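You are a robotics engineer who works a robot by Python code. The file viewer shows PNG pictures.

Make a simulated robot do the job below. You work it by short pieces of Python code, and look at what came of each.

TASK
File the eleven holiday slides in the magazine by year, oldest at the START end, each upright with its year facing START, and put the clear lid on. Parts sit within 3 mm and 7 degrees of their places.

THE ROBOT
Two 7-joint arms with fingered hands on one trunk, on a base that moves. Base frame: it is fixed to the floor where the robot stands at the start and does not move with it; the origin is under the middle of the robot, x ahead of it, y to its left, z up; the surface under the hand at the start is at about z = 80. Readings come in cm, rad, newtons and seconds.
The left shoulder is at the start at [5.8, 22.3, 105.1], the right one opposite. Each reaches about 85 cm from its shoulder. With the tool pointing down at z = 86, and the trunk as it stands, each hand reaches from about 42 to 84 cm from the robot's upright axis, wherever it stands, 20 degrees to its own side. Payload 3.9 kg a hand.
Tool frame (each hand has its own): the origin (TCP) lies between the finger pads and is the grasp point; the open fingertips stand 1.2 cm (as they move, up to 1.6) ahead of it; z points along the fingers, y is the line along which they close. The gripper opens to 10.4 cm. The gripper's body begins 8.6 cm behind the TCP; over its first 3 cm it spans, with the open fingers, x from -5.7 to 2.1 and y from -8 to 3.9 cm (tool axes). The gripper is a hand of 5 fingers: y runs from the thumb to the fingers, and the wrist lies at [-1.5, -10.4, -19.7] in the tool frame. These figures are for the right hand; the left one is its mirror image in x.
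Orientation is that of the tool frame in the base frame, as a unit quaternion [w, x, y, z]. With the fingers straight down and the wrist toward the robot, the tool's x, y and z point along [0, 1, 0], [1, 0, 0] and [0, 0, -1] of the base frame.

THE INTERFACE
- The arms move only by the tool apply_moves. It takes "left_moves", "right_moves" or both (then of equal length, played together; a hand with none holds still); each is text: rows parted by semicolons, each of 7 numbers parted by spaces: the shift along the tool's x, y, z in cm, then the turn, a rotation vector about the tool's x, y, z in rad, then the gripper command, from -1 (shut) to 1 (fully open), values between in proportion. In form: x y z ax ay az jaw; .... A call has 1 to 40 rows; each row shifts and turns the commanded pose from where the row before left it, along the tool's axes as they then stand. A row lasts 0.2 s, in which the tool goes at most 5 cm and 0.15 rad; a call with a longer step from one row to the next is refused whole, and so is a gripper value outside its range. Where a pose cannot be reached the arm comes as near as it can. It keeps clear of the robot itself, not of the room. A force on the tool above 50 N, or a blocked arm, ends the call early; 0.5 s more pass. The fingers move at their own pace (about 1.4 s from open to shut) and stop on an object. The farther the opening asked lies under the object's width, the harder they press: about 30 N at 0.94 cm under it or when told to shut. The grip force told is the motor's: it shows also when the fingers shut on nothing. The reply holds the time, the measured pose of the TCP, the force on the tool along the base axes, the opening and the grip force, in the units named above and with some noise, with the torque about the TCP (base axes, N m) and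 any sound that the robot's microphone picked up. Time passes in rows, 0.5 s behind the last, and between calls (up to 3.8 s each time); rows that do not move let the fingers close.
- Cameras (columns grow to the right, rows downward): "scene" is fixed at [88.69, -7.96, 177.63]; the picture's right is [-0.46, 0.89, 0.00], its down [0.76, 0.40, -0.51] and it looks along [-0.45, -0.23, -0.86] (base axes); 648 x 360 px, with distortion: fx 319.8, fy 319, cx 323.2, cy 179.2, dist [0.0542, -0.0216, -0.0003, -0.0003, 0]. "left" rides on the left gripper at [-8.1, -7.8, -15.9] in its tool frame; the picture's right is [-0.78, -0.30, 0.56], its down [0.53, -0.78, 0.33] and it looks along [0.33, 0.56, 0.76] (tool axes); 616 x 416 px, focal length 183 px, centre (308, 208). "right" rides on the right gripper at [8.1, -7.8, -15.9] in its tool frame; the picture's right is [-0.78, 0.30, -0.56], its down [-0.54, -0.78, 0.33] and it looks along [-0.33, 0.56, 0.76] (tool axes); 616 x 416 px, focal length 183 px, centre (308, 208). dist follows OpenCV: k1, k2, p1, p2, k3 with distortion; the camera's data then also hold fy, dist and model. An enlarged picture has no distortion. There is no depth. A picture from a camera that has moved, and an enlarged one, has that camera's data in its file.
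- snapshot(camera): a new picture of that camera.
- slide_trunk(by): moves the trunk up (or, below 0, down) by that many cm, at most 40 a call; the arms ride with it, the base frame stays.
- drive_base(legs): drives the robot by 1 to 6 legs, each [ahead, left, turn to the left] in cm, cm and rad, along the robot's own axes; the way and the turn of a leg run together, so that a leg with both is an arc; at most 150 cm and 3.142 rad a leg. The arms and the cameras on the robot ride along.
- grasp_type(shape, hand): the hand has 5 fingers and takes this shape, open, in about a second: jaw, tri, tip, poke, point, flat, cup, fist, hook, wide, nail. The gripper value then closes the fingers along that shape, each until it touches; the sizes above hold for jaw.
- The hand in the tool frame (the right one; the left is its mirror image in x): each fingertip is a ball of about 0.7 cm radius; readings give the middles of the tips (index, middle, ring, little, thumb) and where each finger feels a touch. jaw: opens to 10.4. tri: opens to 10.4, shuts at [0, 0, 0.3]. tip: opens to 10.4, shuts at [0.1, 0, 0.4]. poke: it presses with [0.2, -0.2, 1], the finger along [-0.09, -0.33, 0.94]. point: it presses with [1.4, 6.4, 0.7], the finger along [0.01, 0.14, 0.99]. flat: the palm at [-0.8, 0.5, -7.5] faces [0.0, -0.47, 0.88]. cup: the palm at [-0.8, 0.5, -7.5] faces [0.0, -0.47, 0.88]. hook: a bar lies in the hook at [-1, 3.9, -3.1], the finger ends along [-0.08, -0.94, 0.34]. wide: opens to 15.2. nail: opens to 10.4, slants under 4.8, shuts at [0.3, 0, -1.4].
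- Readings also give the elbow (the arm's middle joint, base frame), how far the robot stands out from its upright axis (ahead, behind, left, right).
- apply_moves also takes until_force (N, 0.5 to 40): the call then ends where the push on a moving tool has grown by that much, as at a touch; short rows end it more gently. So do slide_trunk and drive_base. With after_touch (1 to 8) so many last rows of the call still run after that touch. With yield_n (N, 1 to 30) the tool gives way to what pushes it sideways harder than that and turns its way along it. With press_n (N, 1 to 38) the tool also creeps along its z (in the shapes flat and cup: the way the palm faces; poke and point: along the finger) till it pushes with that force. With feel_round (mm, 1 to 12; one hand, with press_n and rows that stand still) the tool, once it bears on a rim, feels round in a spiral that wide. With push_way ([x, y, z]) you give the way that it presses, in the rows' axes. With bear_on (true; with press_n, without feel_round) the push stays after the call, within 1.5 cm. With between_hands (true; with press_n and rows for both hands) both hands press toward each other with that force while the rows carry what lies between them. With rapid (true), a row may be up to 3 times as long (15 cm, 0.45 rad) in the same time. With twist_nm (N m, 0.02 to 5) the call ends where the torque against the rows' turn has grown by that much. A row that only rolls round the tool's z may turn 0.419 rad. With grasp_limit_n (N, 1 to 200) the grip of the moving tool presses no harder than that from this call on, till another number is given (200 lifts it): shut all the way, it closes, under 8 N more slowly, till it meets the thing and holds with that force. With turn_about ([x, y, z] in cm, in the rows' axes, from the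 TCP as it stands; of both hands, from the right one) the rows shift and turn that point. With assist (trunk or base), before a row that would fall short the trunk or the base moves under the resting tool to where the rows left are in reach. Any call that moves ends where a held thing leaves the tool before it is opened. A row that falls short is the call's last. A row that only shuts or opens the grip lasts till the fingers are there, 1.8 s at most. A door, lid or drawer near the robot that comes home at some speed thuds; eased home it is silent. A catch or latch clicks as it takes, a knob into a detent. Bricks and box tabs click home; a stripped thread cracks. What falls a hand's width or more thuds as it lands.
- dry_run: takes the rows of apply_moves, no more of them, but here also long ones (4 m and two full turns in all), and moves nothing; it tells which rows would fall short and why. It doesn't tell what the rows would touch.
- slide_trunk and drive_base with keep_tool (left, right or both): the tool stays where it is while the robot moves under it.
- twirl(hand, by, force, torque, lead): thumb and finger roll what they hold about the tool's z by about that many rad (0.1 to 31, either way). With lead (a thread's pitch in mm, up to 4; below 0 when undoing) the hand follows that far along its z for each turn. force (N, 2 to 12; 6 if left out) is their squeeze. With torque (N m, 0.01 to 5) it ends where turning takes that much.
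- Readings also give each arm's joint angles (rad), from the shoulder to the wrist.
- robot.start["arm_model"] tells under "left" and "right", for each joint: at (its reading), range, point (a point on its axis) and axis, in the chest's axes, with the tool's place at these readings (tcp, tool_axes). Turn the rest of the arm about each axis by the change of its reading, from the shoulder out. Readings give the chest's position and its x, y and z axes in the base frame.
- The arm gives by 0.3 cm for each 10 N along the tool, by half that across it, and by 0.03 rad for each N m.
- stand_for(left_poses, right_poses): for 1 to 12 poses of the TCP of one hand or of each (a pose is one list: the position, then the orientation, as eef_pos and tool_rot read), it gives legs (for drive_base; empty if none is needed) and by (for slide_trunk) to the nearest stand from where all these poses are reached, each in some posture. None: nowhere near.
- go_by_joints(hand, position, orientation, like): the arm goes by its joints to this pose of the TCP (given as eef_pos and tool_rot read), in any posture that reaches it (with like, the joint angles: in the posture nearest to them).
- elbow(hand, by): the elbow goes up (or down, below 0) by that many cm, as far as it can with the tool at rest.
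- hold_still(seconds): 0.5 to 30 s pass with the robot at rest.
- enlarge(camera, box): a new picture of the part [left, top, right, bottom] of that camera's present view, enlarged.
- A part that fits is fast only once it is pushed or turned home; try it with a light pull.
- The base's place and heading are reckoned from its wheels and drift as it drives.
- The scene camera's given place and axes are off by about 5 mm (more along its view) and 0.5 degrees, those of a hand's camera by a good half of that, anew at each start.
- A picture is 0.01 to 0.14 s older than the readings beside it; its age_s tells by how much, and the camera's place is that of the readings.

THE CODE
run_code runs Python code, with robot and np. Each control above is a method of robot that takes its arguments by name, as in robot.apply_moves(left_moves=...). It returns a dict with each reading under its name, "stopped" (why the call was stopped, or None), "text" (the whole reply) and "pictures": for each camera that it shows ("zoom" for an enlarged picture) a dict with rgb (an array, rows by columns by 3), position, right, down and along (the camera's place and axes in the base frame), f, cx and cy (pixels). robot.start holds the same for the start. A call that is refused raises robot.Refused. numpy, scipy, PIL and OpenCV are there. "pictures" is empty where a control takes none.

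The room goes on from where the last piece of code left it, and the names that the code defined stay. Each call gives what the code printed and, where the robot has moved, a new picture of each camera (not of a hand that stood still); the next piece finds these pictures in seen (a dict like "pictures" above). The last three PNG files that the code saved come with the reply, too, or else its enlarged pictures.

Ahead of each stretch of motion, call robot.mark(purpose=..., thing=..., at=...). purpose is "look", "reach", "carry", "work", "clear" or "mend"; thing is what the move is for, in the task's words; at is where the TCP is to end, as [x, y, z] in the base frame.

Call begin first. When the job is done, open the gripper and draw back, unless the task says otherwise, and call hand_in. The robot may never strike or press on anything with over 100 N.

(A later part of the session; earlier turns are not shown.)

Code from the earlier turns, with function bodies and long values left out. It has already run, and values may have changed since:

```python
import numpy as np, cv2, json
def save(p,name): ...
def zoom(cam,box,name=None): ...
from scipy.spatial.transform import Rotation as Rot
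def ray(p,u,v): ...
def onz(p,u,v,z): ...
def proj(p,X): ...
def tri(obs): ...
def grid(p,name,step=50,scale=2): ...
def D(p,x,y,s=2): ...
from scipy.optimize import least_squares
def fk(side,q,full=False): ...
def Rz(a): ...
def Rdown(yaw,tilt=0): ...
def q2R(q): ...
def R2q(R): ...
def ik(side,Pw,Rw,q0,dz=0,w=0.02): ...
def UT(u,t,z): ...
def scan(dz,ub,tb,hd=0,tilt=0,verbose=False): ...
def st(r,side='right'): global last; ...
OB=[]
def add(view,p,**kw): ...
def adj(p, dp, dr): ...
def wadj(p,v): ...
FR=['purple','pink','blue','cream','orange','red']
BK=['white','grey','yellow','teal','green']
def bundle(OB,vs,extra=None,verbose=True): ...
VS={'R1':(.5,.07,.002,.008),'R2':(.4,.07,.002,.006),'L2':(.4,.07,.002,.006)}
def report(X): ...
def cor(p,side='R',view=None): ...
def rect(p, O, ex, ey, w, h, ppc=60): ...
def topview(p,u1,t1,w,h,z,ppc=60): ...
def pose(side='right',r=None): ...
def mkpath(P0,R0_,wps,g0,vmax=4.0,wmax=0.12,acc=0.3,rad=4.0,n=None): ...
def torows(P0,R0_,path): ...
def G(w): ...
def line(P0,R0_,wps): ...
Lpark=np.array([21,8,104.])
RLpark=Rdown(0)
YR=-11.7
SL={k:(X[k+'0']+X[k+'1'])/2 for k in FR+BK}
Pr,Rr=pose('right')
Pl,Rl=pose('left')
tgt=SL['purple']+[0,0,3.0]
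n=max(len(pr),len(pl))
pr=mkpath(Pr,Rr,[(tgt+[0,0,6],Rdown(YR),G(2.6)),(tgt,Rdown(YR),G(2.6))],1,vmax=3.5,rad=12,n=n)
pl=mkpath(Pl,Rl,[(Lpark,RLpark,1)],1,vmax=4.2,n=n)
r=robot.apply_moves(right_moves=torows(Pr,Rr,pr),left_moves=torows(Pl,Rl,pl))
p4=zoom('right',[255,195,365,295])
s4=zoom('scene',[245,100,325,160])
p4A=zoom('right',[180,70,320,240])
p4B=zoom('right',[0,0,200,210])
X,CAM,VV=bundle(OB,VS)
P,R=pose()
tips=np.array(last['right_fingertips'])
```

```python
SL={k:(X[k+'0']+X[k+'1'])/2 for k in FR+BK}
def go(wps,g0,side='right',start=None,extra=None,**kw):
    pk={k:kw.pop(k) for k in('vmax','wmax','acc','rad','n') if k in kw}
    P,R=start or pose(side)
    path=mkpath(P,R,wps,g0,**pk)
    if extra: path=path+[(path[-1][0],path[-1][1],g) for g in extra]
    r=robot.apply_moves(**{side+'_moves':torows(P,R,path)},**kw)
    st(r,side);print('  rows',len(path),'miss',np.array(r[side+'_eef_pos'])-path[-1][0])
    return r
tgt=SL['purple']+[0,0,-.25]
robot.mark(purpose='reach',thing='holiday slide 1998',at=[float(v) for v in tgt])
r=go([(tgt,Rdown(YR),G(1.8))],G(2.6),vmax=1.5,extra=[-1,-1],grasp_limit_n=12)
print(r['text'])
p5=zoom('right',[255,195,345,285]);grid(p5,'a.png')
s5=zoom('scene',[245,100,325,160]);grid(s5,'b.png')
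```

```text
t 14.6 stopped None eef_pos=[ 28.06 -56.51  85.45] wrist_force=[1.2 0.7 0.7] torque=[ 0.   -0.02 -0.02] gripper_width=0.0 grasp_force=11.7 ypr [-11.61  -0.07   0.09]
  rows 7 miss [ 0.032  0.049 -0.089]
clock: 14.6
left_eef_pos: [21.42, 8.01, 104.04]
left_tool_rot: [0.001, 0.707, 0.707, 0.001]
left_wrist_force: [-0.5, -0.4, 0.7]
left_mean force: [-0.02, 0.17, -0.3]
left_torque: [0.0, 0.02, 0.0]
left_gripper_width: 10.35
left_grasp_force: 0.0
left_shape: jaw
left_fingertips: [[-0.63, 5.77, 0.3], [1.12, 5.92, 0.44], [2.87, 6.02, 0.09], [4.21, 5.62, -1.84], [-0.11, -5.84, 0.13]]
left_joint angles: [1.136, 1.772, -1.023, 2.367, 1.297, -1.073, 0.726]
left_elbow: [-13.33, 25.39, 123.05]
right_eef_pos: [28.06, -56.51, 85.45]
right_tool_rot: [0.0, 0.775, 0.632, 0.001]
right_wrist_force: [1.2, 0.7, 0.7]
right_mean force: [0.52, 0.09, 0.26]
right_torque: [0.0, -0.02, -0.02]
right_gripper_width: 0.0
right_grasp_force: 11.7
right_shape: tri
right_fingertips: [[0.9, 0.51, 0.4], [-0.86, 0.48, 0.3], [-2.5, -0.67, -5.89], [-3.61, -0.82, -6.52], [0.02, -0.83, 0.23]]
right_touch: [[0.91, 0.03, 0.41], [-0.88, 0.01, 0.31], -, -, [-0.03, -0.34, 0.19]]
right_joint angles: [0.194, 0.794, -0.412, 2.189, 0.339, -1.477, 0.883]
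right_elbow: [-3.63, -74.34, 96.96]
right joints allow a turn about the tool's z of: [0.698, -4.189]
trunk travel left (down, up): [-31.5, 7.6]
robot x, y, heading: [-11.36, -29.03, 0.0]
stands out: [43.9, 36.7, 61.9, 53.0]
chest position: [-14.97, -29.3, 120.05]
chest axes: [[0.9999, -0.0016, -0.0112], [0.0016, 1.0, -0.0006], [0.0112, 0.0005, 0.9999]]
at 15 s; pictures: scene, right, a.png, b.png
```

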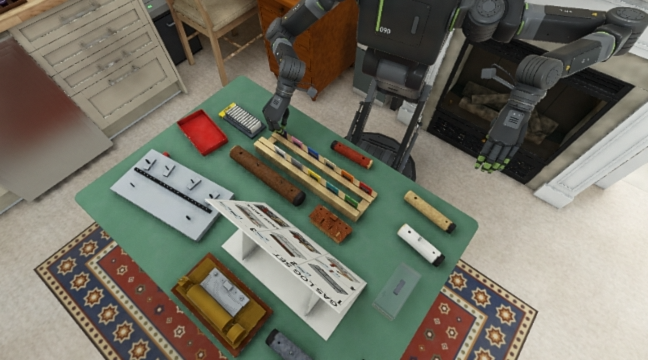

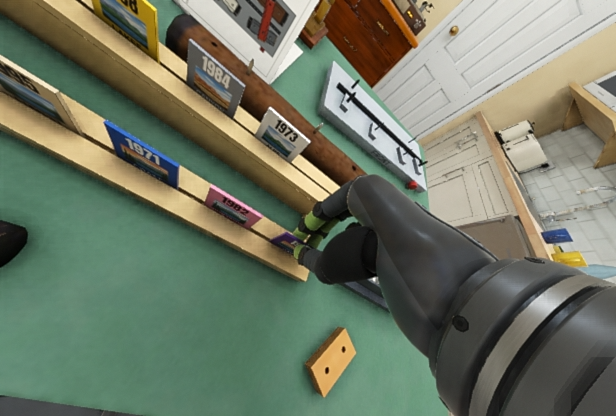

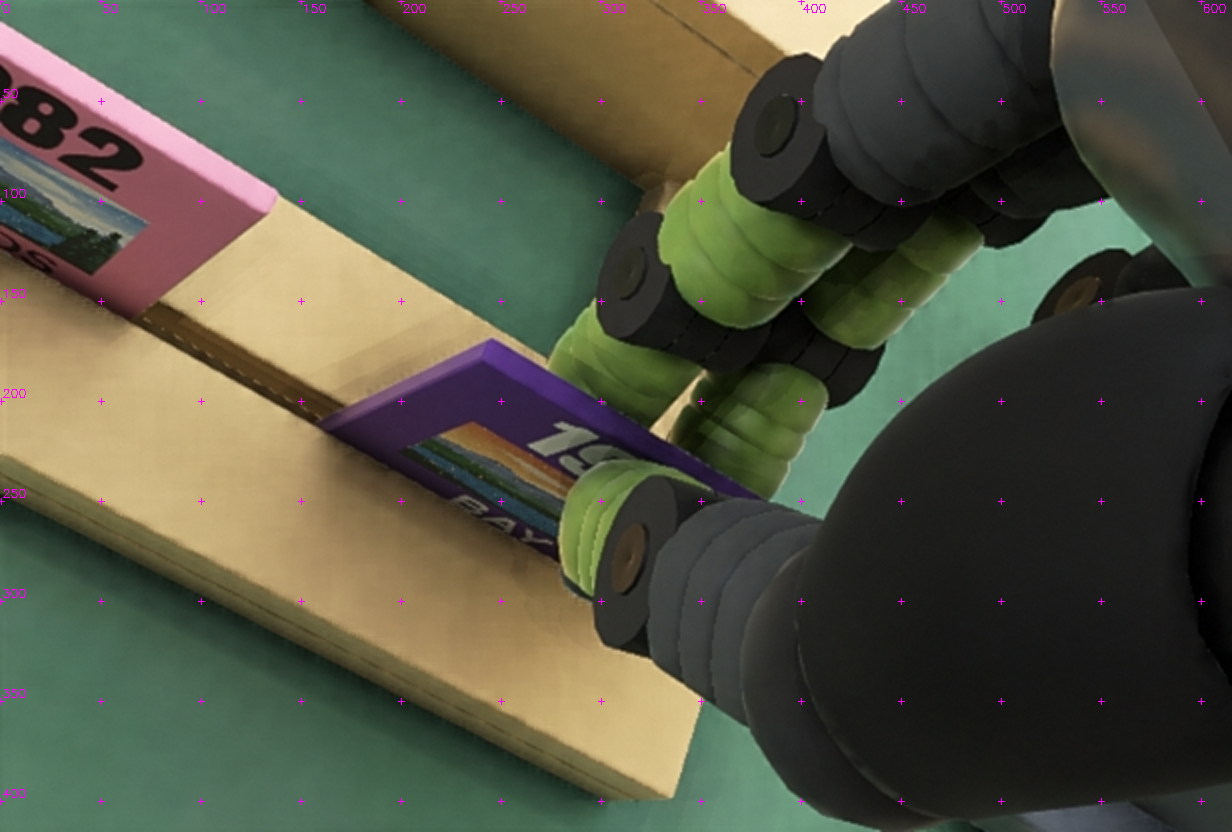

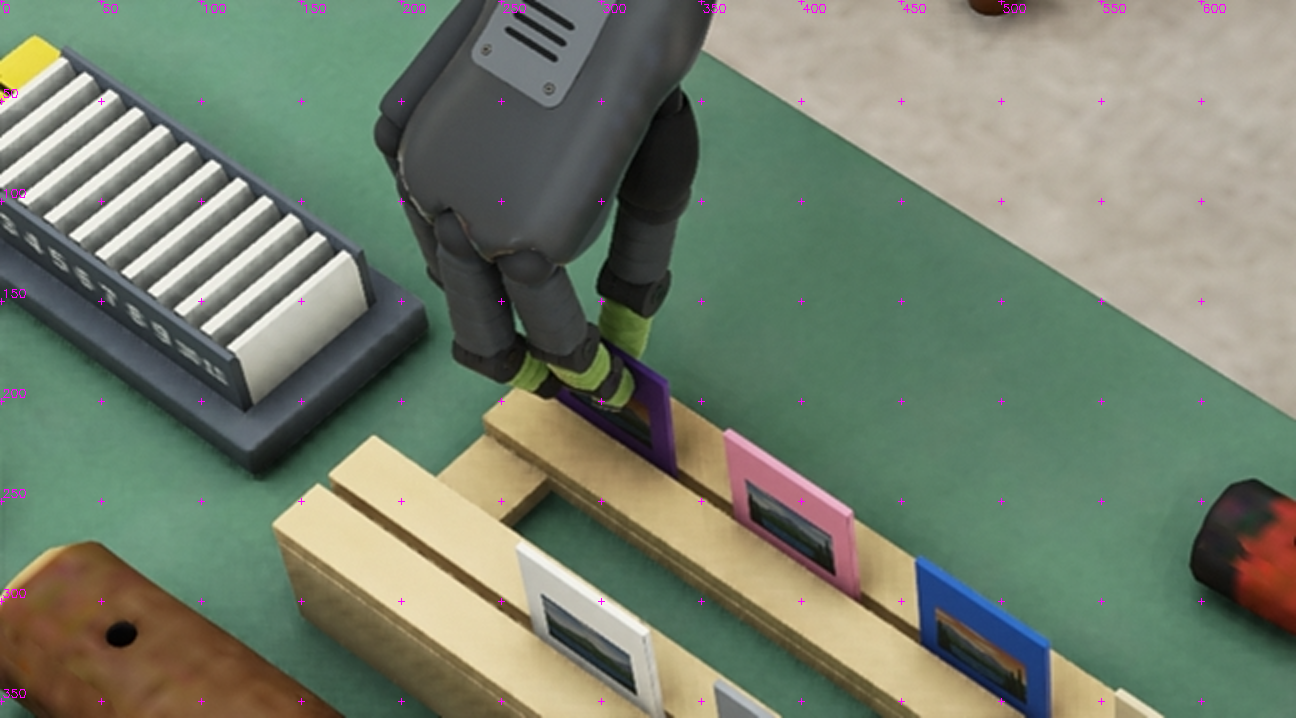

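```python
def magframe(X):
    E=(X['mFE']+X['mNE'])/2;S=(X['mFS']+X['mNS'])/2
    C=(E+S)/2;d=E-S;yaw=np.degrees(np.arctan2(d[1],d[0]))
    return C,yaw
MC,MY=magframe(X);print(MC,MY)
PITCH=1.198
def slot(k): return MC+Rz(MY)@np.array([(k-6)*PITCH,0,0])
P,R=pose()
tgt=slot(11)+[0,0,4.7+0.8]
robot.mark(purpose='carry',thing='holiday slide 1998',at=[float(v) for v in slot(11)+[0,0,2.4]])
r=go([(P+[0,0,2],R,-1,(.3,.3)),(P+[0,0,6.5],Rdown(YR+8),-1,(3,4)),(tgt+[0,0,2.5],Rdown(MY),-1,(3,2)),(tgt,Rdown(MY),-1)],-1,vmax=2.5,wmax=.13)
print(r['right_fingertips'],r['right_touch'],r['right_joint angles'])
p6=zoom('right',[240,200,330,290]);grid(p6,'a.png')
s6=zoom('scene',[210,85,290,145]);grid(s6,'b.png')
p6B=zoom('right',[200,190,340,340]);grid(p6B,'c.png')
```

```text
[ 28.318 -73.666  84.192] 77.66649181941821
t 18.4 stopped None eef_pos=[ 29.73 -67.82  89.56] wrist_force=[-0.1 -0.3 -0.8] torque=[ 0.    0.01 -0.04] gripper_width=0.07 grasp_force=12.8 ypr [77.71  0.01  0.11]
  rows 17 miss [ 0.133 -0.006 -0.132]
[[0.84, 0.34, 0.45], [-0.86, 0.48, 0.3], [-2.45, -0.44, -6.49], [-3.71, -0.49, -7.06], [0.02, -0.83, 0.23]] [[0.8, -0.1, 0.34], [-0.98, 0.02, 0.32], None, None, [-0.01, -0.38, 0.15]] [0.503, 1.021, -0.328, 1.478, 1.679, -1.524, -1.23]
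at 18 s; pictures: scene, right, a.png, b.png, c.png
```

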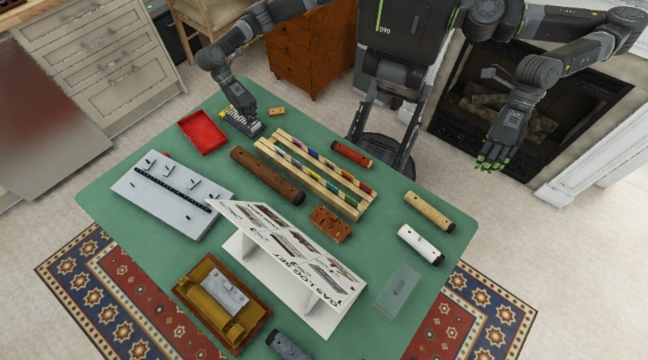

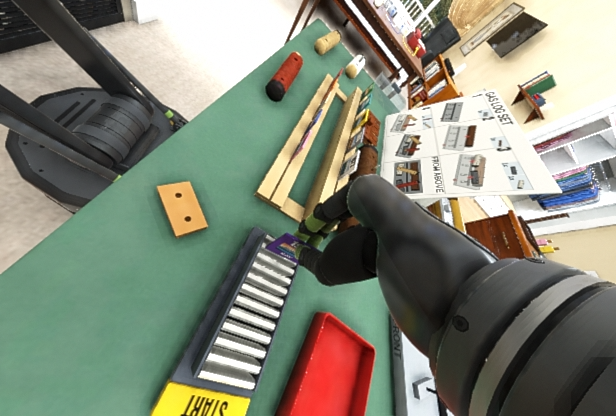

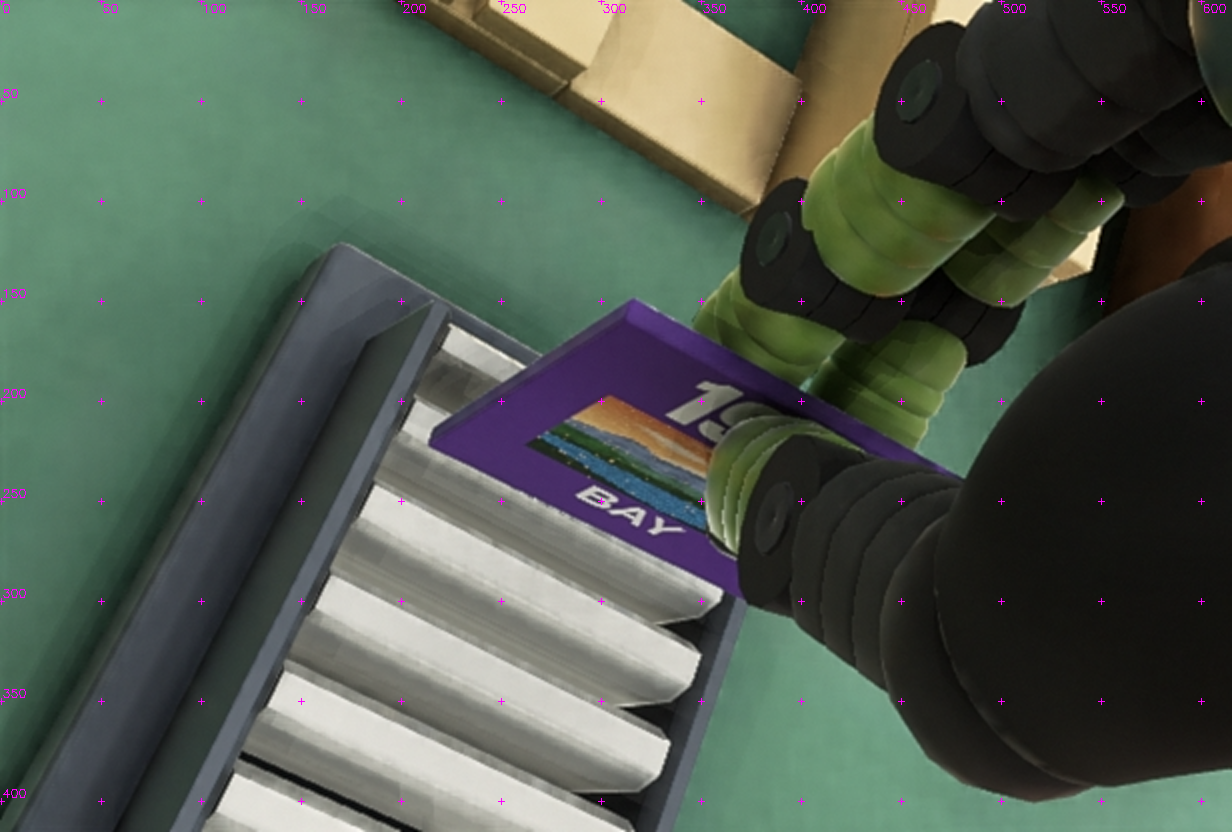

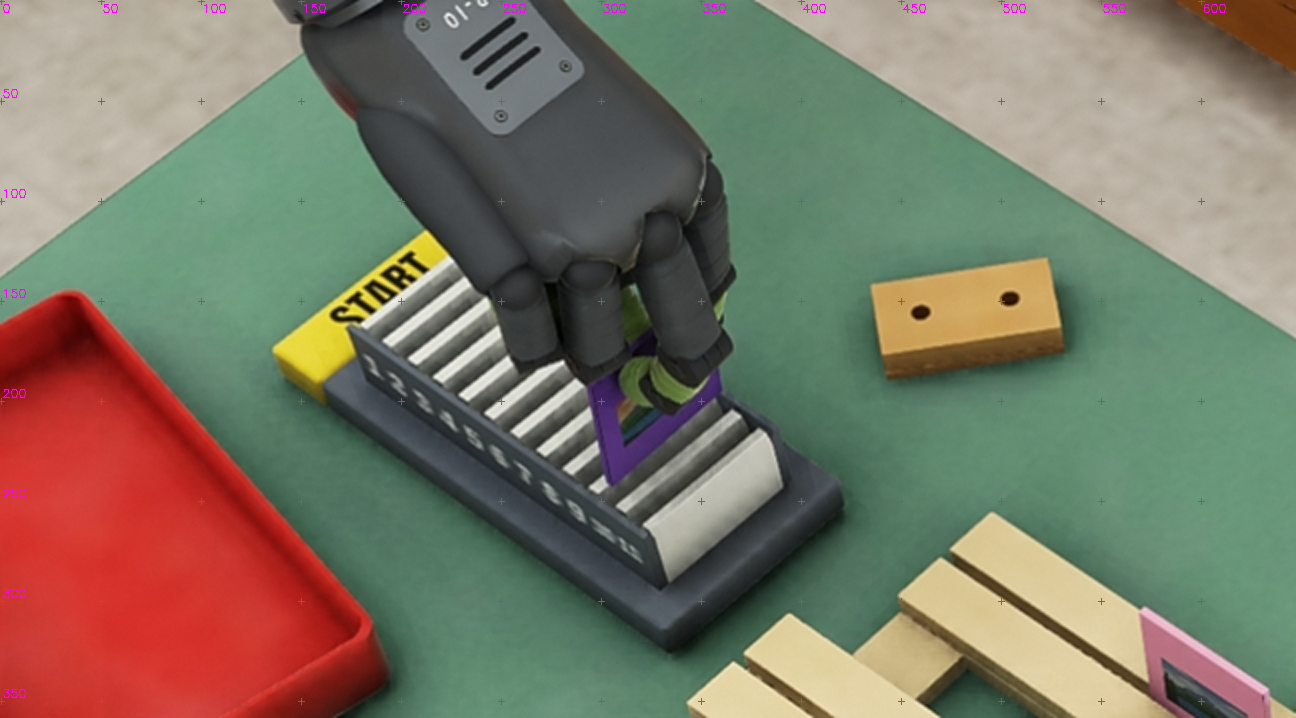

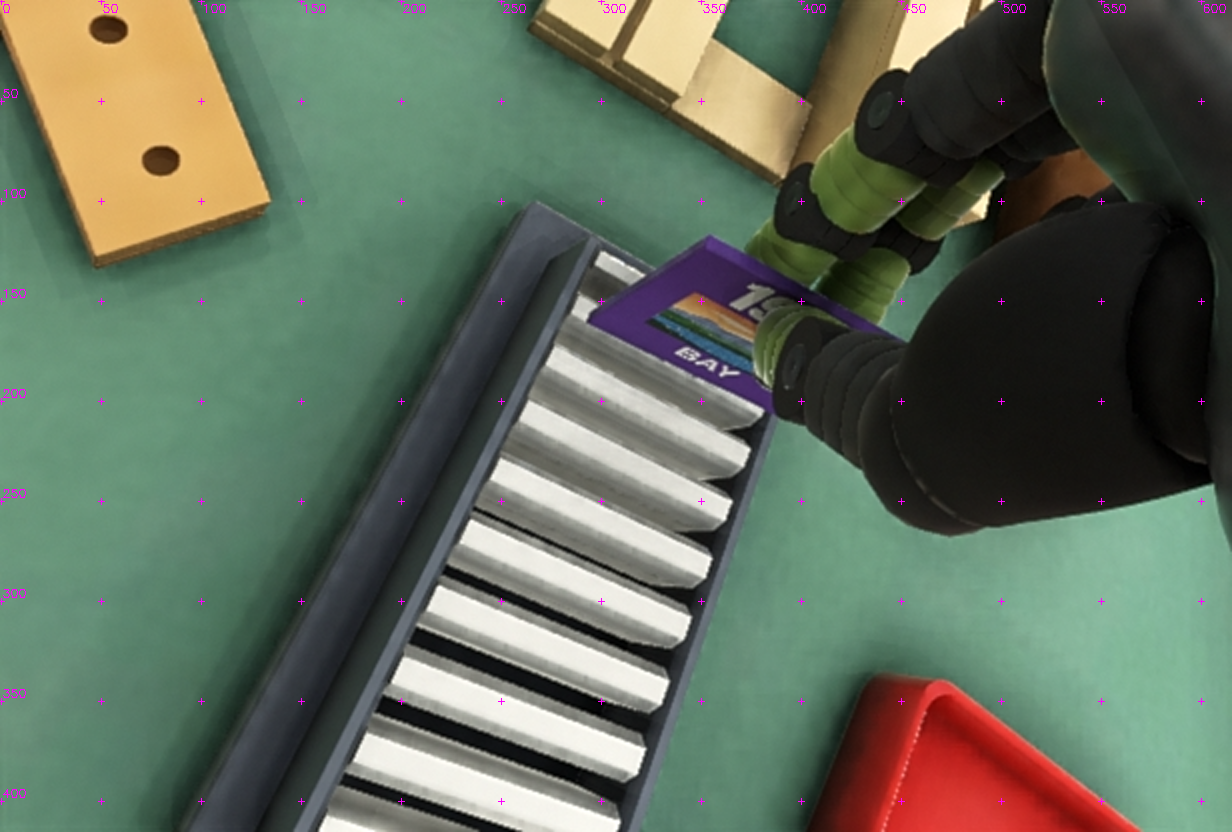

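```python
p6C=zoom('right',[150,320,290,416]);grid(p6C,'a.png')
p6D=zoom('right',[240,110,350,230]);grid(p6D,'b.png')
def crop(p,x0,y0,x1,y1,s,name,pts=None,lines=None):
    im=cv2.resize(np.ascontiguousarray(p['rgb'][y0:y1,x0:x1]),None,fx=s,fy=s,interpolation=cv2.INTER_CUBIC)
    T=lambda q:(int(round(((q[0]-x0+.5)*s-.5)*16)),int(round(((q[1]-y0+.5)*s-.5)*16)))
    for x in range((x0+9)//10*10,x1,10):
        cv2.line(im,(int((x-x0+.5)*s),0),(int((x-x0+.5)*s),6),(255,0,255),1)
        if x%20==0: cv2.putText(im,str(x),(int((x-x0)*s)-8,18),0,.4,(255,0,255),1)
    for y in range((y0+9)//10*10,y1,10):
        cv2.line(im,(0,int((y-y0+.5)*s)),(6,int((y-y0+.5)*s)),(255,0,255),1)
        if y%20==0: cv2.putText(im,str(y),(8,int((y-y0)*s)+6),0,.4,(255,0,255),1)
    for a,b,c in lines or []: cv2.line(im,T(a),T(b),c,1,cv2.LINE_AA,4)
    for q in (pts if pts is not None else []): cv2.circle(im,T(q),40,(255,0,0),1,cv2.LINE_AA,4)
    if name: save(im,name)
    return im
crop(s6,270,150,410,270,7,'c.png');
```

```text
at 18 s; pictures: a.png, b.png, c.png
```

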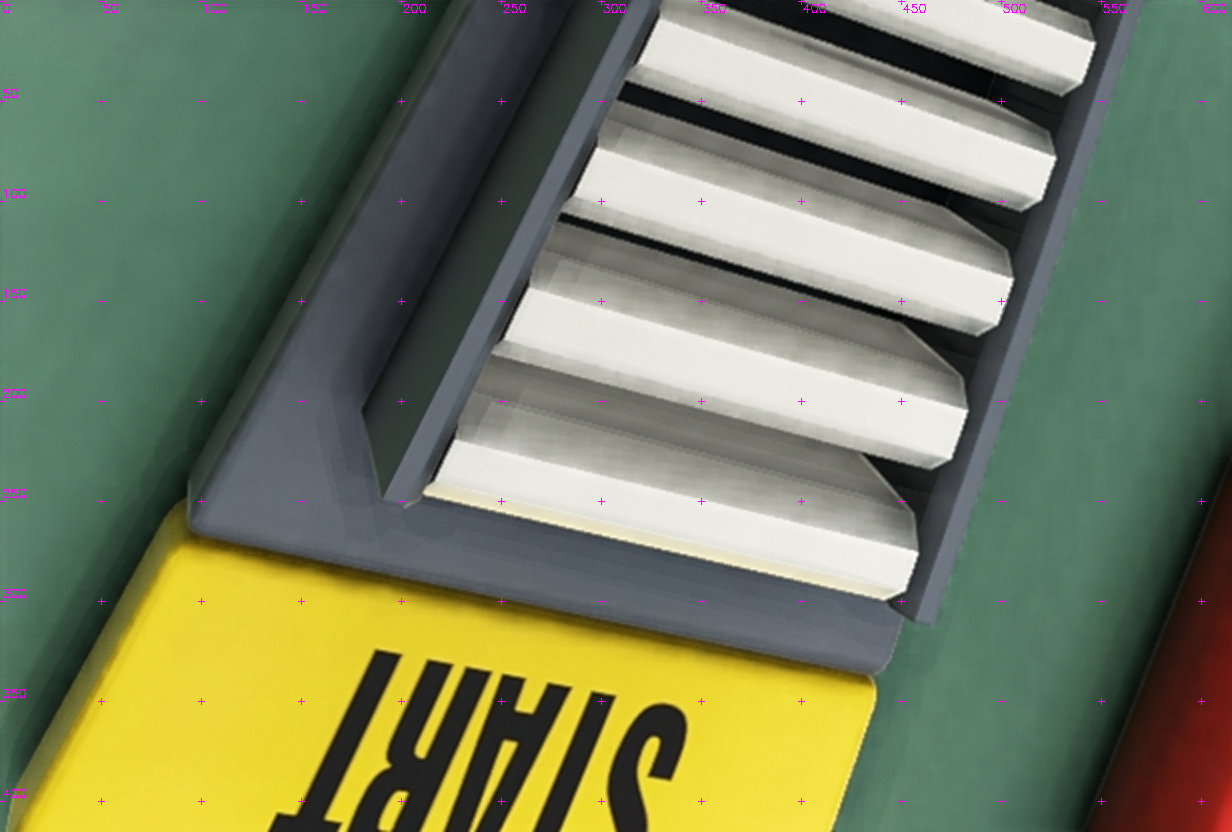

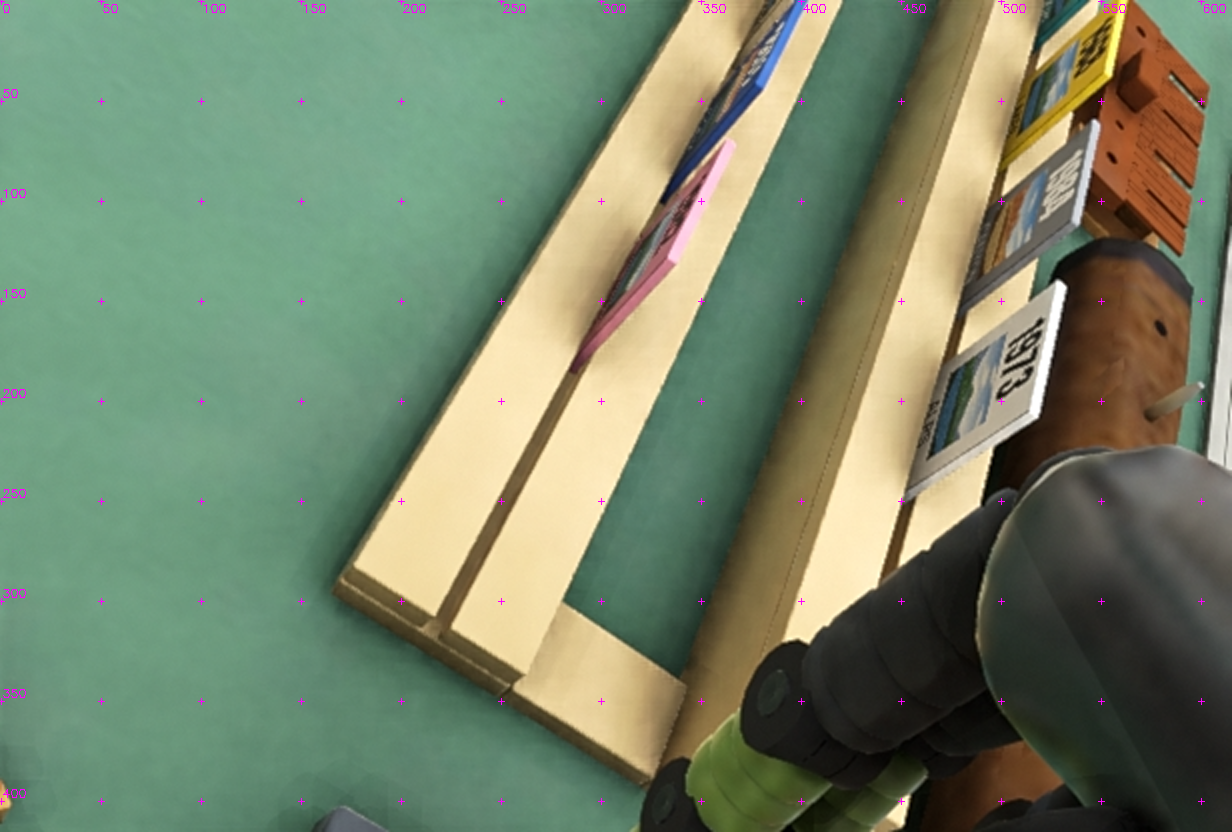

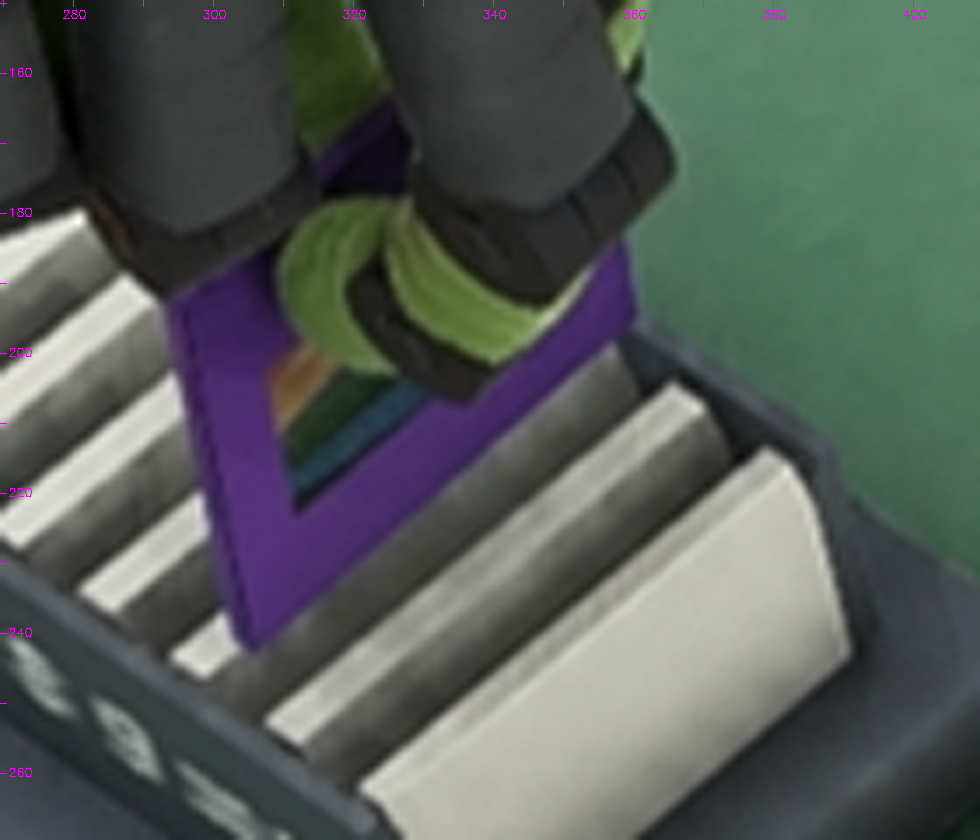

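```python
add('R6',p6C,mNS=(393,503),mFS=(925,621))
add('R6',p6,mNE=(441,304))
add('R6',p6D,rf0=(354,565),rf=(528,675),pink0=(672,260),pink1=(731,142),white0=(1034,416),white1=(1062,282),grey0=(1076,221),grey1=(1095,122),blue0=(757,86))
X,CAM,VV=bundle(OB,VS);report(X)
MC,MY=magframe(X);print(MC,MY)
SW=4.97;STH=.33
# slide frame like the tool frame: x along width, y thickness (thumb side negative), z down, origin top middle
def sc(ix,iy,iz): return np.array([ix*SW/2,iy*STH/2,iz*SW])
def spose(x,P,R): return P+R@x[:3],R@Rot.from_rotvec(x[3:]).as_matrix()
def fit_manual(pts,lns,P,R,prior=None):
    def f(x):
        O,M=spose(x,P,R);res=[]
        for p,c,uv in pts: res+=list(proj(p,O+M@sc(*c))[0]-uv)
        for p,c0,c1,uv in lns:
            a,b=proj(p,np.array([O+M@sc(*c0),O+M@sc(*c1)]));d=(b-a)/np.linalg.norm(b-a);e=np.array(uv)-a
            res.append(d[0]*e[1]-d[1]*e[0])
        return np.array(res)
    s=least_squares(f,[0,0,-.3,0,0,0]);print('res',s.fun.round(1));return s.x
P,R=pose();c6=cor(p6,'R','R6');cs6=cor(s6,'S')
d2=lambda x,y:np.array([(x+.5)/2-.5,(y+.5)/2-.5])
pts=[(c6,(1,-1,0),d2(627,318)),(c6,(1,1,0),d2(634,298)),(c6,(1,-1,1),d2(430,444)),(cs6,(-1,1,1),np.array([306.3,242.6])),(cs6,(1,1,1),np.array([360.5,194.8]))]
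lns=[(c6,(1,-1,1),(-1,-1,1),d2(739,596)),(c6,(1,1,0),(-1,1,0),d2(955,474)),(cs6,(-1,1,0),(-1,1,1),(295.8,195)),(cs6,(1,1,0),(1,1,1),(358.5,184))]
xs=fit_manual(pts,lns,P,R);print(xs[:3],np.degrees(xs[3:]))
O,M=spose(xs,P,R)
for c in [(1,0,1),(-1,0,1),(0,0,1),(0,0,0)]: print(c,Rz(-MY)@(O+M@sc(*c)-slot(11)))
xs2=fit_manual(pts[:3],lns[:2],P,R);print(xs2[:3],np.degrees(xs2[3:]))
```

```text
rms 0.5744384496253502 [(('mFS', 'R3'), array([ 1.5, -2.8]))]
S [ 0.115 -0.036 -0.271] [0.191 0.056 0.36 ]
R [-0.057 -0.115  0.264] [ 0.017  0.362 -0.03 ]
L [-0.002 -0.027 -0.12 ] [ 0.03   0.038 -0.062]
L2 [-0.031 -0.123  0.006] [-0.018 -0.006  0.038]
R1 [-0.251 -0.269  0.028] [-0.028  0.023  0.005]
R2 [-0.201 -0.235 -0.006] [-0.041  0.042  0.036]
R3 [0.039 0.036 0.022] [-0.012 -0.052  0.046]
R4 [-0.013 -0.023  0.03 ] [-0.03  -0.042 -0.094]
R6 [-0.01   0.    -0.119] [0.012 0.049 0.021]
purple [ 28.182 -56.502  85.879] ut [ 38.881 -49.749  85.879] len 4.93 ang 78.0
pink [ 29.721 -49.025  85.875] ut [ 38.899 -42.116  85.875] len 4.94 ang 78.4
blue [ 31.267 -41.584  85.874] ut [ 38.93  -34.516  85.874] len 4.93 ang 78.0
cream [ 32.817 -34.122  85.875] ut [ 38.961 -26.894  85.875] len 4.93 ang 78.5
orange [ 34.35  -26.694  85.876] ut [ 38.982 -19.309  85.876] len 4.93 ang 78.3
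red [ 35.913 -19.223  85.874] ut [ 39.024 -11.677  85.874] len 4.92 ang 78.5
white [ 38.057 -50.766  89.119] ut [ 47.414 -42.159  89.119] len 4.95 ang 78.6
grey [ 39.608 -43.3    89.122] ut [ 47.446 -34.535  89.122] len 4.93 ang 78.3
yellow [ 41.152 -35.853  89.126] ut [ 47.474 -26.929  89.126] len 4.94 ang 78.6
teal [ 42.693 -28.411  89.128] ut [ 47.501 -19.329  89.128] len 4.93 ang 78.1
green [ 44.23  -20.951  89.128] ut [ 47.519 -11.712  89.128] len 4.92 ang 78.4
mFE [ 32.685 -67.459  84.323] [ 45.478 -59.589  84.323]
mFS [ 29.772 -80.849  84.325] [ 45.293 -73.29   84.325]
mNE [ 27.188 -66.253  84.33 ] [ 39.851 -59.502  84.33 ]
mNS [ 24.278 -79.672  84.304] [ 39.674 -73.232  84.304]
rb [ 37.898 -62.387  84.924] [ 49.575 -53.578  84.924]
rb2 [ 33.597 -61.502  84.84 ] [ 45.184 -53.569  84.84 ]
rf [ 29.526 -60.668  81.677] [ 41.029 -53.564  81.677]
rf0 [ 25.3   -59.804  81.644] [ 36.715 -53.56   81.644]
rf3 [ 34.569 -15.057  81.621] [36.877 -7.863 81.621]
yF [ 30.143 -84.623  81.684] [ 46.409 -76.914  81.684]
yN [ 22.446 -82.892  81.735] [ 38.521 -76.752  81.735]
[ 28.481 -73.558  84.32 ] 77.74599178872343
res [-0.6  2.1  0.6 -1.6  0.1  0.2 -0.4 -0.2  1.1  0.3 -0.5  0.7 -0.2  1.2]
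[ 0.017 -0.392 -0.681] [ 4.656 -1.138 -1.654]
(1, 0, 1) [-0.985  2.402  0.926]
(-1, 0, 1) [-0.841 -2.565  1.009]
(0, 0, 1) [-0.913 -0.082  0.968]
(0, 0, 0) [-0.51   0.013  5.92 ]
res [ 0.2  0.6 -0.1 -1.  -0.1  0.4  0.4 -0.5]
[-0.896  0.868  1.937] [ 9.327  1.798 -3.23 ]
at 18 s; pictures: none, as the robot has not moved
```

```python
EDG=[((a,b,0),(a,b,1)) for a in(1,-1) for b in(1,-1)]+[((1,b,c),(-1,b,c)) for b in(1,-1) for c in(0,1)]+[((a,1,c),(a,-1,c)) for a in(1,-1) for c in(0,1)]
def slines(p,O,M,c=(0,255,255)):
    return [(*proj(p,np.array([O+M@sc(*a),O+M@sc(*b)])),c) for a,b in EDG]
def mlines(p,ks=range(1,12),c=(255,0,0)):
    L=[]
    for k in ks:
        for s in(-.37,.37):
            L.append((*proj(p,np.array([slot(k)+Rz(MY)@[s,-2.6,0],slot(k)+Rz(MY)@[s,2.6,0]])),c))
    return L
P,R=pose();O,M=spose(xs,P,R);tips=np.array(last['right_fingertips'])
crop(cs6,270,130,410,270,6,'a.png',pts=proj(cs6,P+tips@R.T),lines=slines(cs6,O,M)+mlines(cs6));
crop(c6,190,130,490,400,3,'b.png',pts=proj(c6,P+tips@R.T),lines=slines(c6,O,M)+mlines(c6));
def magview(p,z=0,ppc=70):
    e1=Rz(MY)@[1,0,0];e2=Rz(MY)@[0,1,0]
    im=rect(p,MC+8*e1-4*e2+[0,0,z],-e1,e2,16,8,ppc).copy()
    for k in range(1,12):
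        x=int((8-(k-6)*PITCH)*ppc);cv2.line(im,(x,int(1.2*ppc)),(x,int(6.8*ppc)),(255,0,0),1)
    for y in(4-2.5,4+2.5): cv2.line(im,(0,int(y*ppc)),(16*ppc,int(y*ppc)),(255,0,255),1)
    return im
save(np.vstack([magview(cor(p6B,'R','R6')),magview(cor(p6C,'R','R6'))]),'c.png')
```

```text
at 18 s; pictures: a.png, b.png, c.png
```

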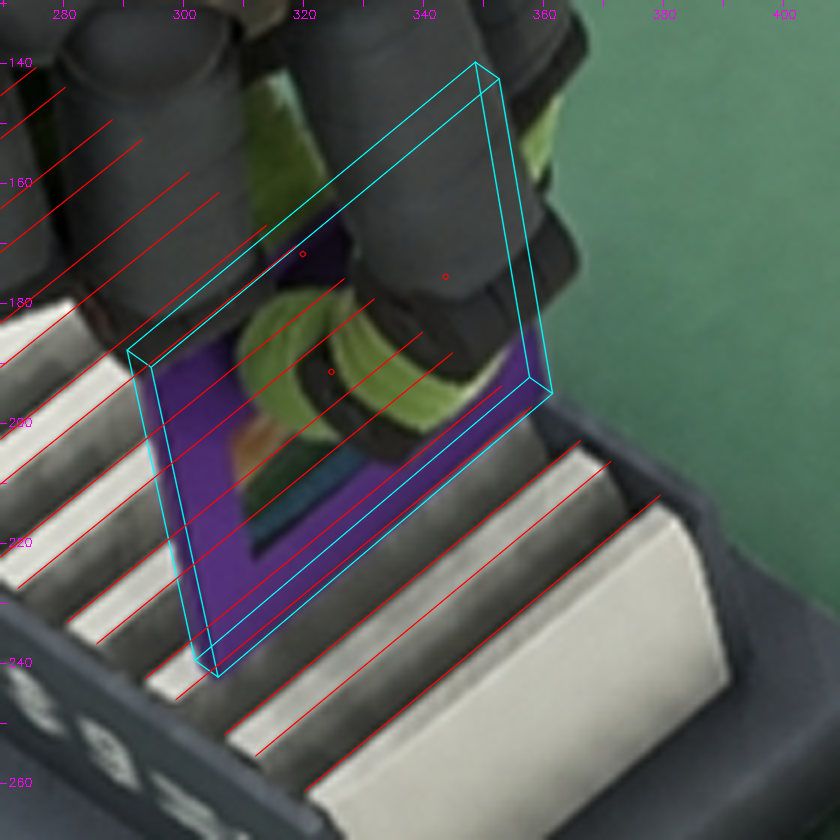

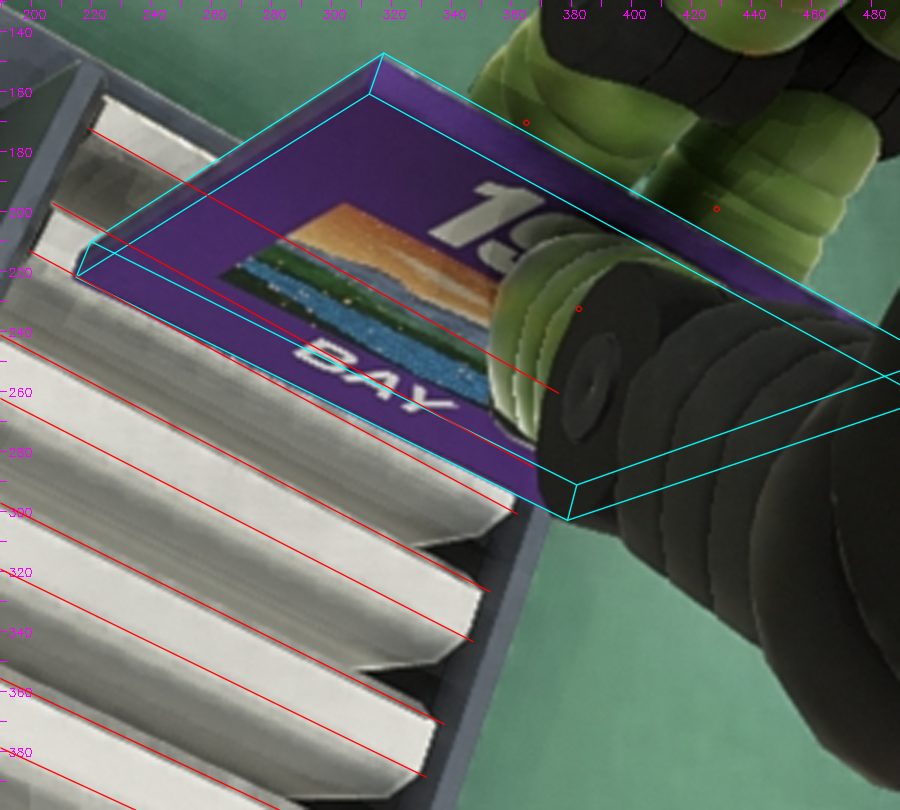

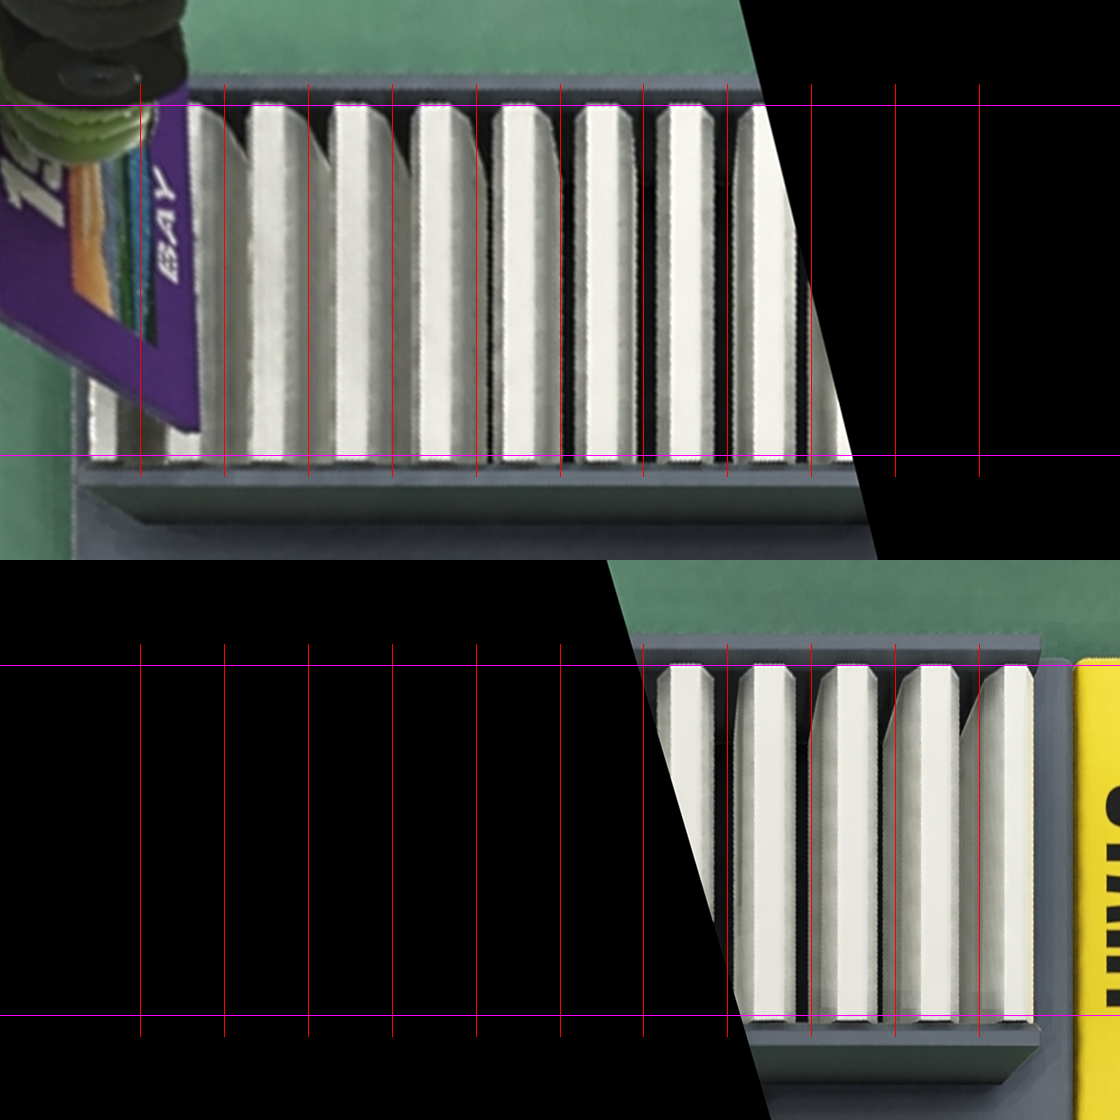

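```python
lns2=lns+[(cs6,(1,-1,0),(-1,-1,0),(313.9,172.4)),(cs6,(1,-1,0),(-1,-1,0),(324.6,163.6))]
def fit2(pts,lns,P,R):
    def f(x):
        O,M=spose(x[:6],P,R);res=[];s=lambda c:np.array([c[0]*x[6]/2,c[1]*x[7]/2,c[2]*x[8]])
        for p,c,uv in pts: res+=list(proj(p,O+M@s(c))[0]-uv)
        for p,c0,c1,uv in lns:
            a,b=proj(p,np.array([O+M@s(c0),O+M@s(c1)]));d=(b-a)/np.linalg.norm(b-a);e=np.array(uv)-a
            res.append(d[0]*e[1]-d[1]*e[0])
        return np.array(res)
    s=least_squares(f,[0,0,-.3,0,0,0,5,.3,5]);print('res',s.fun.round(1));return s.x
x9=fit2(pts,lns2,P,R);print(x9[:3],np.degrees(x9[3:6]),x9[6:])
O,M=spose(x9[:6],P,R);print(Rz(-MY)@(O+M@[0,0,x9[8]]-slot(11)))
STH=.29;SW=4.95
xs=fit_manual(pts,lns2,P,R);print(xs[:3],np.degrees(xs[3:]))
O,M=spose(xs,P,R);print(Rz(-MY)@(O+M@sc(0,0,1)-slot(11)))
```

```text
res [ 0.2  0.  -0.  -0.  -0.1  0.3 -0.4 -0.1  0.2  0.1  0.2 -0.2  0.3  0.5  0.1 -0.1]
[-0.006 -0.32  -0.559] [ 5.781 -0.746 -2.087] [4.941 0.244 4.908]
[-0.931 -0.073  0.916]
res [-0.1  1.   0.4 -0.9 -0.3  0.4 -0.1  0.6  0.8  0.9 -0.3  0.4  0.2  0.9 -0.6 -0.8]
[-0.007 -0.333 -0.578] [ 5.335 -0.861 -1.923]
[-0.91  -0.083  0.89 ]
at 18 s; pictures: none, as the robot has not moved
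```

```python
from scipy.ndimage import map_coordinates,gaussian_filter
def feat(p,sig=.7):
    lab=cv2.cvtColor(np.ascontiguousarray(p['rgb']).astype(np.float32)/255,cv2.COLOR_RGB2Lab)
    return np.stack([gaussian_filter(lab[...,i],sig) for i in range(3)],-1)
def samp(F,uv): 
    return np.stack([map_coordinates(F[...,i],[uv[...,1],uv[...,0]],order=1,mode='nearest') for i in range(3)],-1)
def findedge(p,F,A,B,t0,t1,inside,rng,n=24,slack=3):
    """straight image edge near segment A-B (3D), part t0..t1. Returns two image points, score."""
    a,b=proj(p,np.array([A+(B-A)*t0,A+(B-A)*t1]));d=(b-a)/np.linalg.norm(b-a);nn=np.array([-d[1],d[0]])
    if (proj(p,inside)[0]-a)@nn>0: nn=-nn
    ts=np.linspace(0,1,n);offs=np.arange(-rng-slack-2,rng+slack+2.01,.25)
    uv=a+(b-a)*ts[:,None,None]+offs[None,:,None]*nn
    V=samp(F,uv);g=np.zeros(V.shape[:2]);g[:,4:-4]=np.linalg.norm((V[:,8:]-V[:,:-8])*[.8,1,1],axis=-1)
    g=np.sqrt(g);best=(-1,0,0)
    for o in np.arange(-rng,rng+.01,.25):
        for s in np.arange(-slack,slack+.01,.25):
            idx=np.round((o+s*(2*ts-1)-offs[0])/.25).astype(int)
            sc_=g[np.arange(n),idx].mean()*(1-.25*(o/rng)**2)
            if sc_>best[0]: best=(sc_,o,s)
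    _,o,s=best
    return a+(o-s)*nn,b+(o+s)*nn,best[0]
HE=[((1,1,0),(-1,1,0),.02,.14),((1,1,0),(-1,1,0),.22,.75),((1,1,0),(1,1,1),.05,.93),((1,-1,1),(-1,-1,1),.04,.88)]
SE=[((1,1,1),(-1,1,1),.08,.95),((-1,-1,0),(-1,-1,1),.25,.92),((1,1,0),(1,1,1),.8,.97)]
def autofit(ch,cs,P,R,x0,prior_sd=(.25,.25,.25,.06,.03,.05),he=HE,se=SE,rngs=((9,4),(3,2)),manual=[]):
    Fh,Fs=feat(ch),feat(cs);x=np.array(x0,float)
    for rh,rs in rngs:
        O,M=spose(x,P,R);L=[]
        for p,F,E,rg in((ch,Fh,he,rh),(cs,Fs,se,rs)):
            for c0,c1,t0,t1 in E:
                u,v,s=findedge(p,F,O+M@sc(*c0),O+M@sc(*c1),t0,t1,O+M@sc(0,0,.5),rg,slack=min(3,rg/2)*min(1,(t1-t0)*1.5))
                L+=[(p,c0,c1,u),(p,c0,c1,v)]
        L+=manual
        def f(x):
            O,M=spose(x,P,R);res=[]
            for p,c0,c1,uv in L:
                a,b=proj(p,np.array([O+M@sc(*c0),O+M@sc(*c1)]));d=(b-a)/np.linalg.norm(b-a);e=np.array(uv)-a
                res.append((d[0]*e[1]-d[1]*e[0])/.7)
            return np.r_[res,(x-x0)/prior_sd]
        s=least_squares(f,x,loss='soft_l1');x=s.x
    print('edge res',(s.fun[:-6]*.7).round(1));print('in hand',x[:3],np.degrees(x[3:]))
    return x,L
q6=zoom('right',[240,200,330,290]);t6=zoom('scene',[210,85,290,145])
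print(q6['position'],p6['position'],q6['age_s'],p6['age_s'])
print(cv2.phaseCorrelate(q6['rgb'][200:400,50:330,1].astype(np.float32),p6['rgb'][200:400,50:330,1].astype(np.float32)))
x,L=autofit(cor(q6,'R','R6'),cor(t6,'S'),P,R,xs+[.1,.05,-.05,.02,0,0])
O,M=spose(x,P,R);print(Rz(-MY)@(O+M@sc(0,0,1)-slot(11)))
```

```text
[ 20.24 -73.81 105.53] [ 20.24 -73.81 105.53] 0.072 0.072
((-0.006525091104037983, -0.0009680405718341945), 0.9895209688610501)
edge res [ 0.   0.1 -0.1 -0.   0.   0.1 -0.2  0.1  0.2 -0.2 -0.2  0.3 -0.   0.5]
in hand [ 0.021 -0.362 -0.614] [ 5.278 -0.969 -2.191]
[-0.934 -0.065  0.925]
at 18 s; pictures: 059_zoom.png, 060_zoom.png
```

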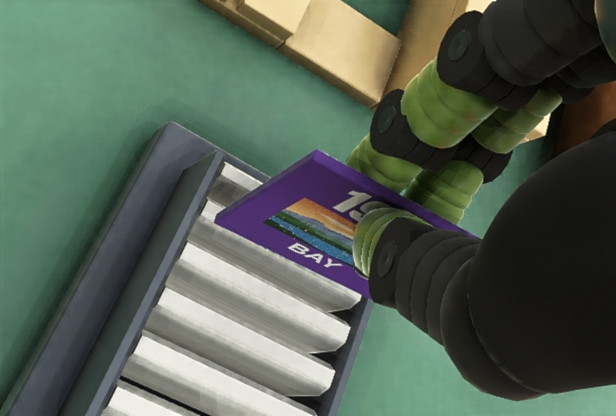

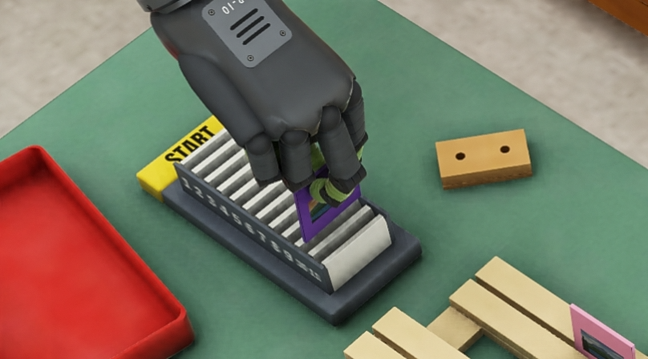

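```python
LAT=0.035
def hand_for(x,k,h):
    Mn=Rdown(MY);Rn=Mn@Rot.from_rotvec(x[3:]).as_matrix().T
    b=x[:3]+Rot.from_rotvec(x[3:]).as_matrix()@sc(0,0,1)
    return slot(k)+Rz(MY)@[0,LAT,h]-Rn@b,Rn
P1,R1=hand_for(x,11,.6);P2,R2=hand_for(x,11,.2)
robot.mark(purpose='carry',thing='holiday slide 1998',at=[float(v) for v in hand_for(x,11,-2.4)[0]])
r=go([(P1,R1,-1,(.3,.3)),(P2,R2,-1)],-1,vmax=.6,wmax=.06,acc=.6,extra=[-1])
print(r['right_fingertips'],r['right_touch'])
p7=zoom('right',[240,200,330,290]);s7=zoom('scene',[210,85,290,145]);p7B=zoom('right',[170,210,330,416])
P,R=pose()
x7,L=autofit(cor(p7),cor(s7,'S'),P,R,x)
O,M=spose(x7,P,R);print(Rz(-MY)@(O+M@sc(0,0,1)-slot(11)))
crop(cor(s7,'S'),270,140,410,280,6,'a.png',lines=slines(cor(s7,'S'),O,M)+mlines(cor(s7,'S'),[11]));
crop(cor(p7),190,130,490,400,3,'b.png',lines=mlines(cor(p7),[9,10,11]));
save(magview(cor(p7B)),'c.png')
```

```text
t 19.4 stopped None eef_pos=[ 29.68 -67.45  88.92] wrist_force=[-0.2  0.3 -0.3] torque=[0.05 0.01 0.  ] gripper_width=0.07 grasp_force=12.0 ypr [75.12 -5.17  1.14]
  rows 5 miss [-0.151 -0.154  0.028]
[[0.84, 0.34, 0.45], [-0.86, 0.48, 0.3], [-2.45, -0.44, -6.49], [-3.71, -0.49, -7.06], [0.02, -0.83, 0.23]] [[0.8, -0.06, 0.27], [-0.82, 0.0, 0.32], None, None, [0.04, -0.34, 0.23]]
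edge res [ 0.   0.1 -0.1 -0.2 -0.3  0.   0.4 -0.  -1.7  0.5  0.3 -0.2 -0.5 -0.5]
in hand [-0.059 -0.095 -0.481] [ 9.587  1.623 -3.416]
[-0.282  0.291  0.139]
at 19 s; pictures: scene, right, a.png, b.png, c.png
```

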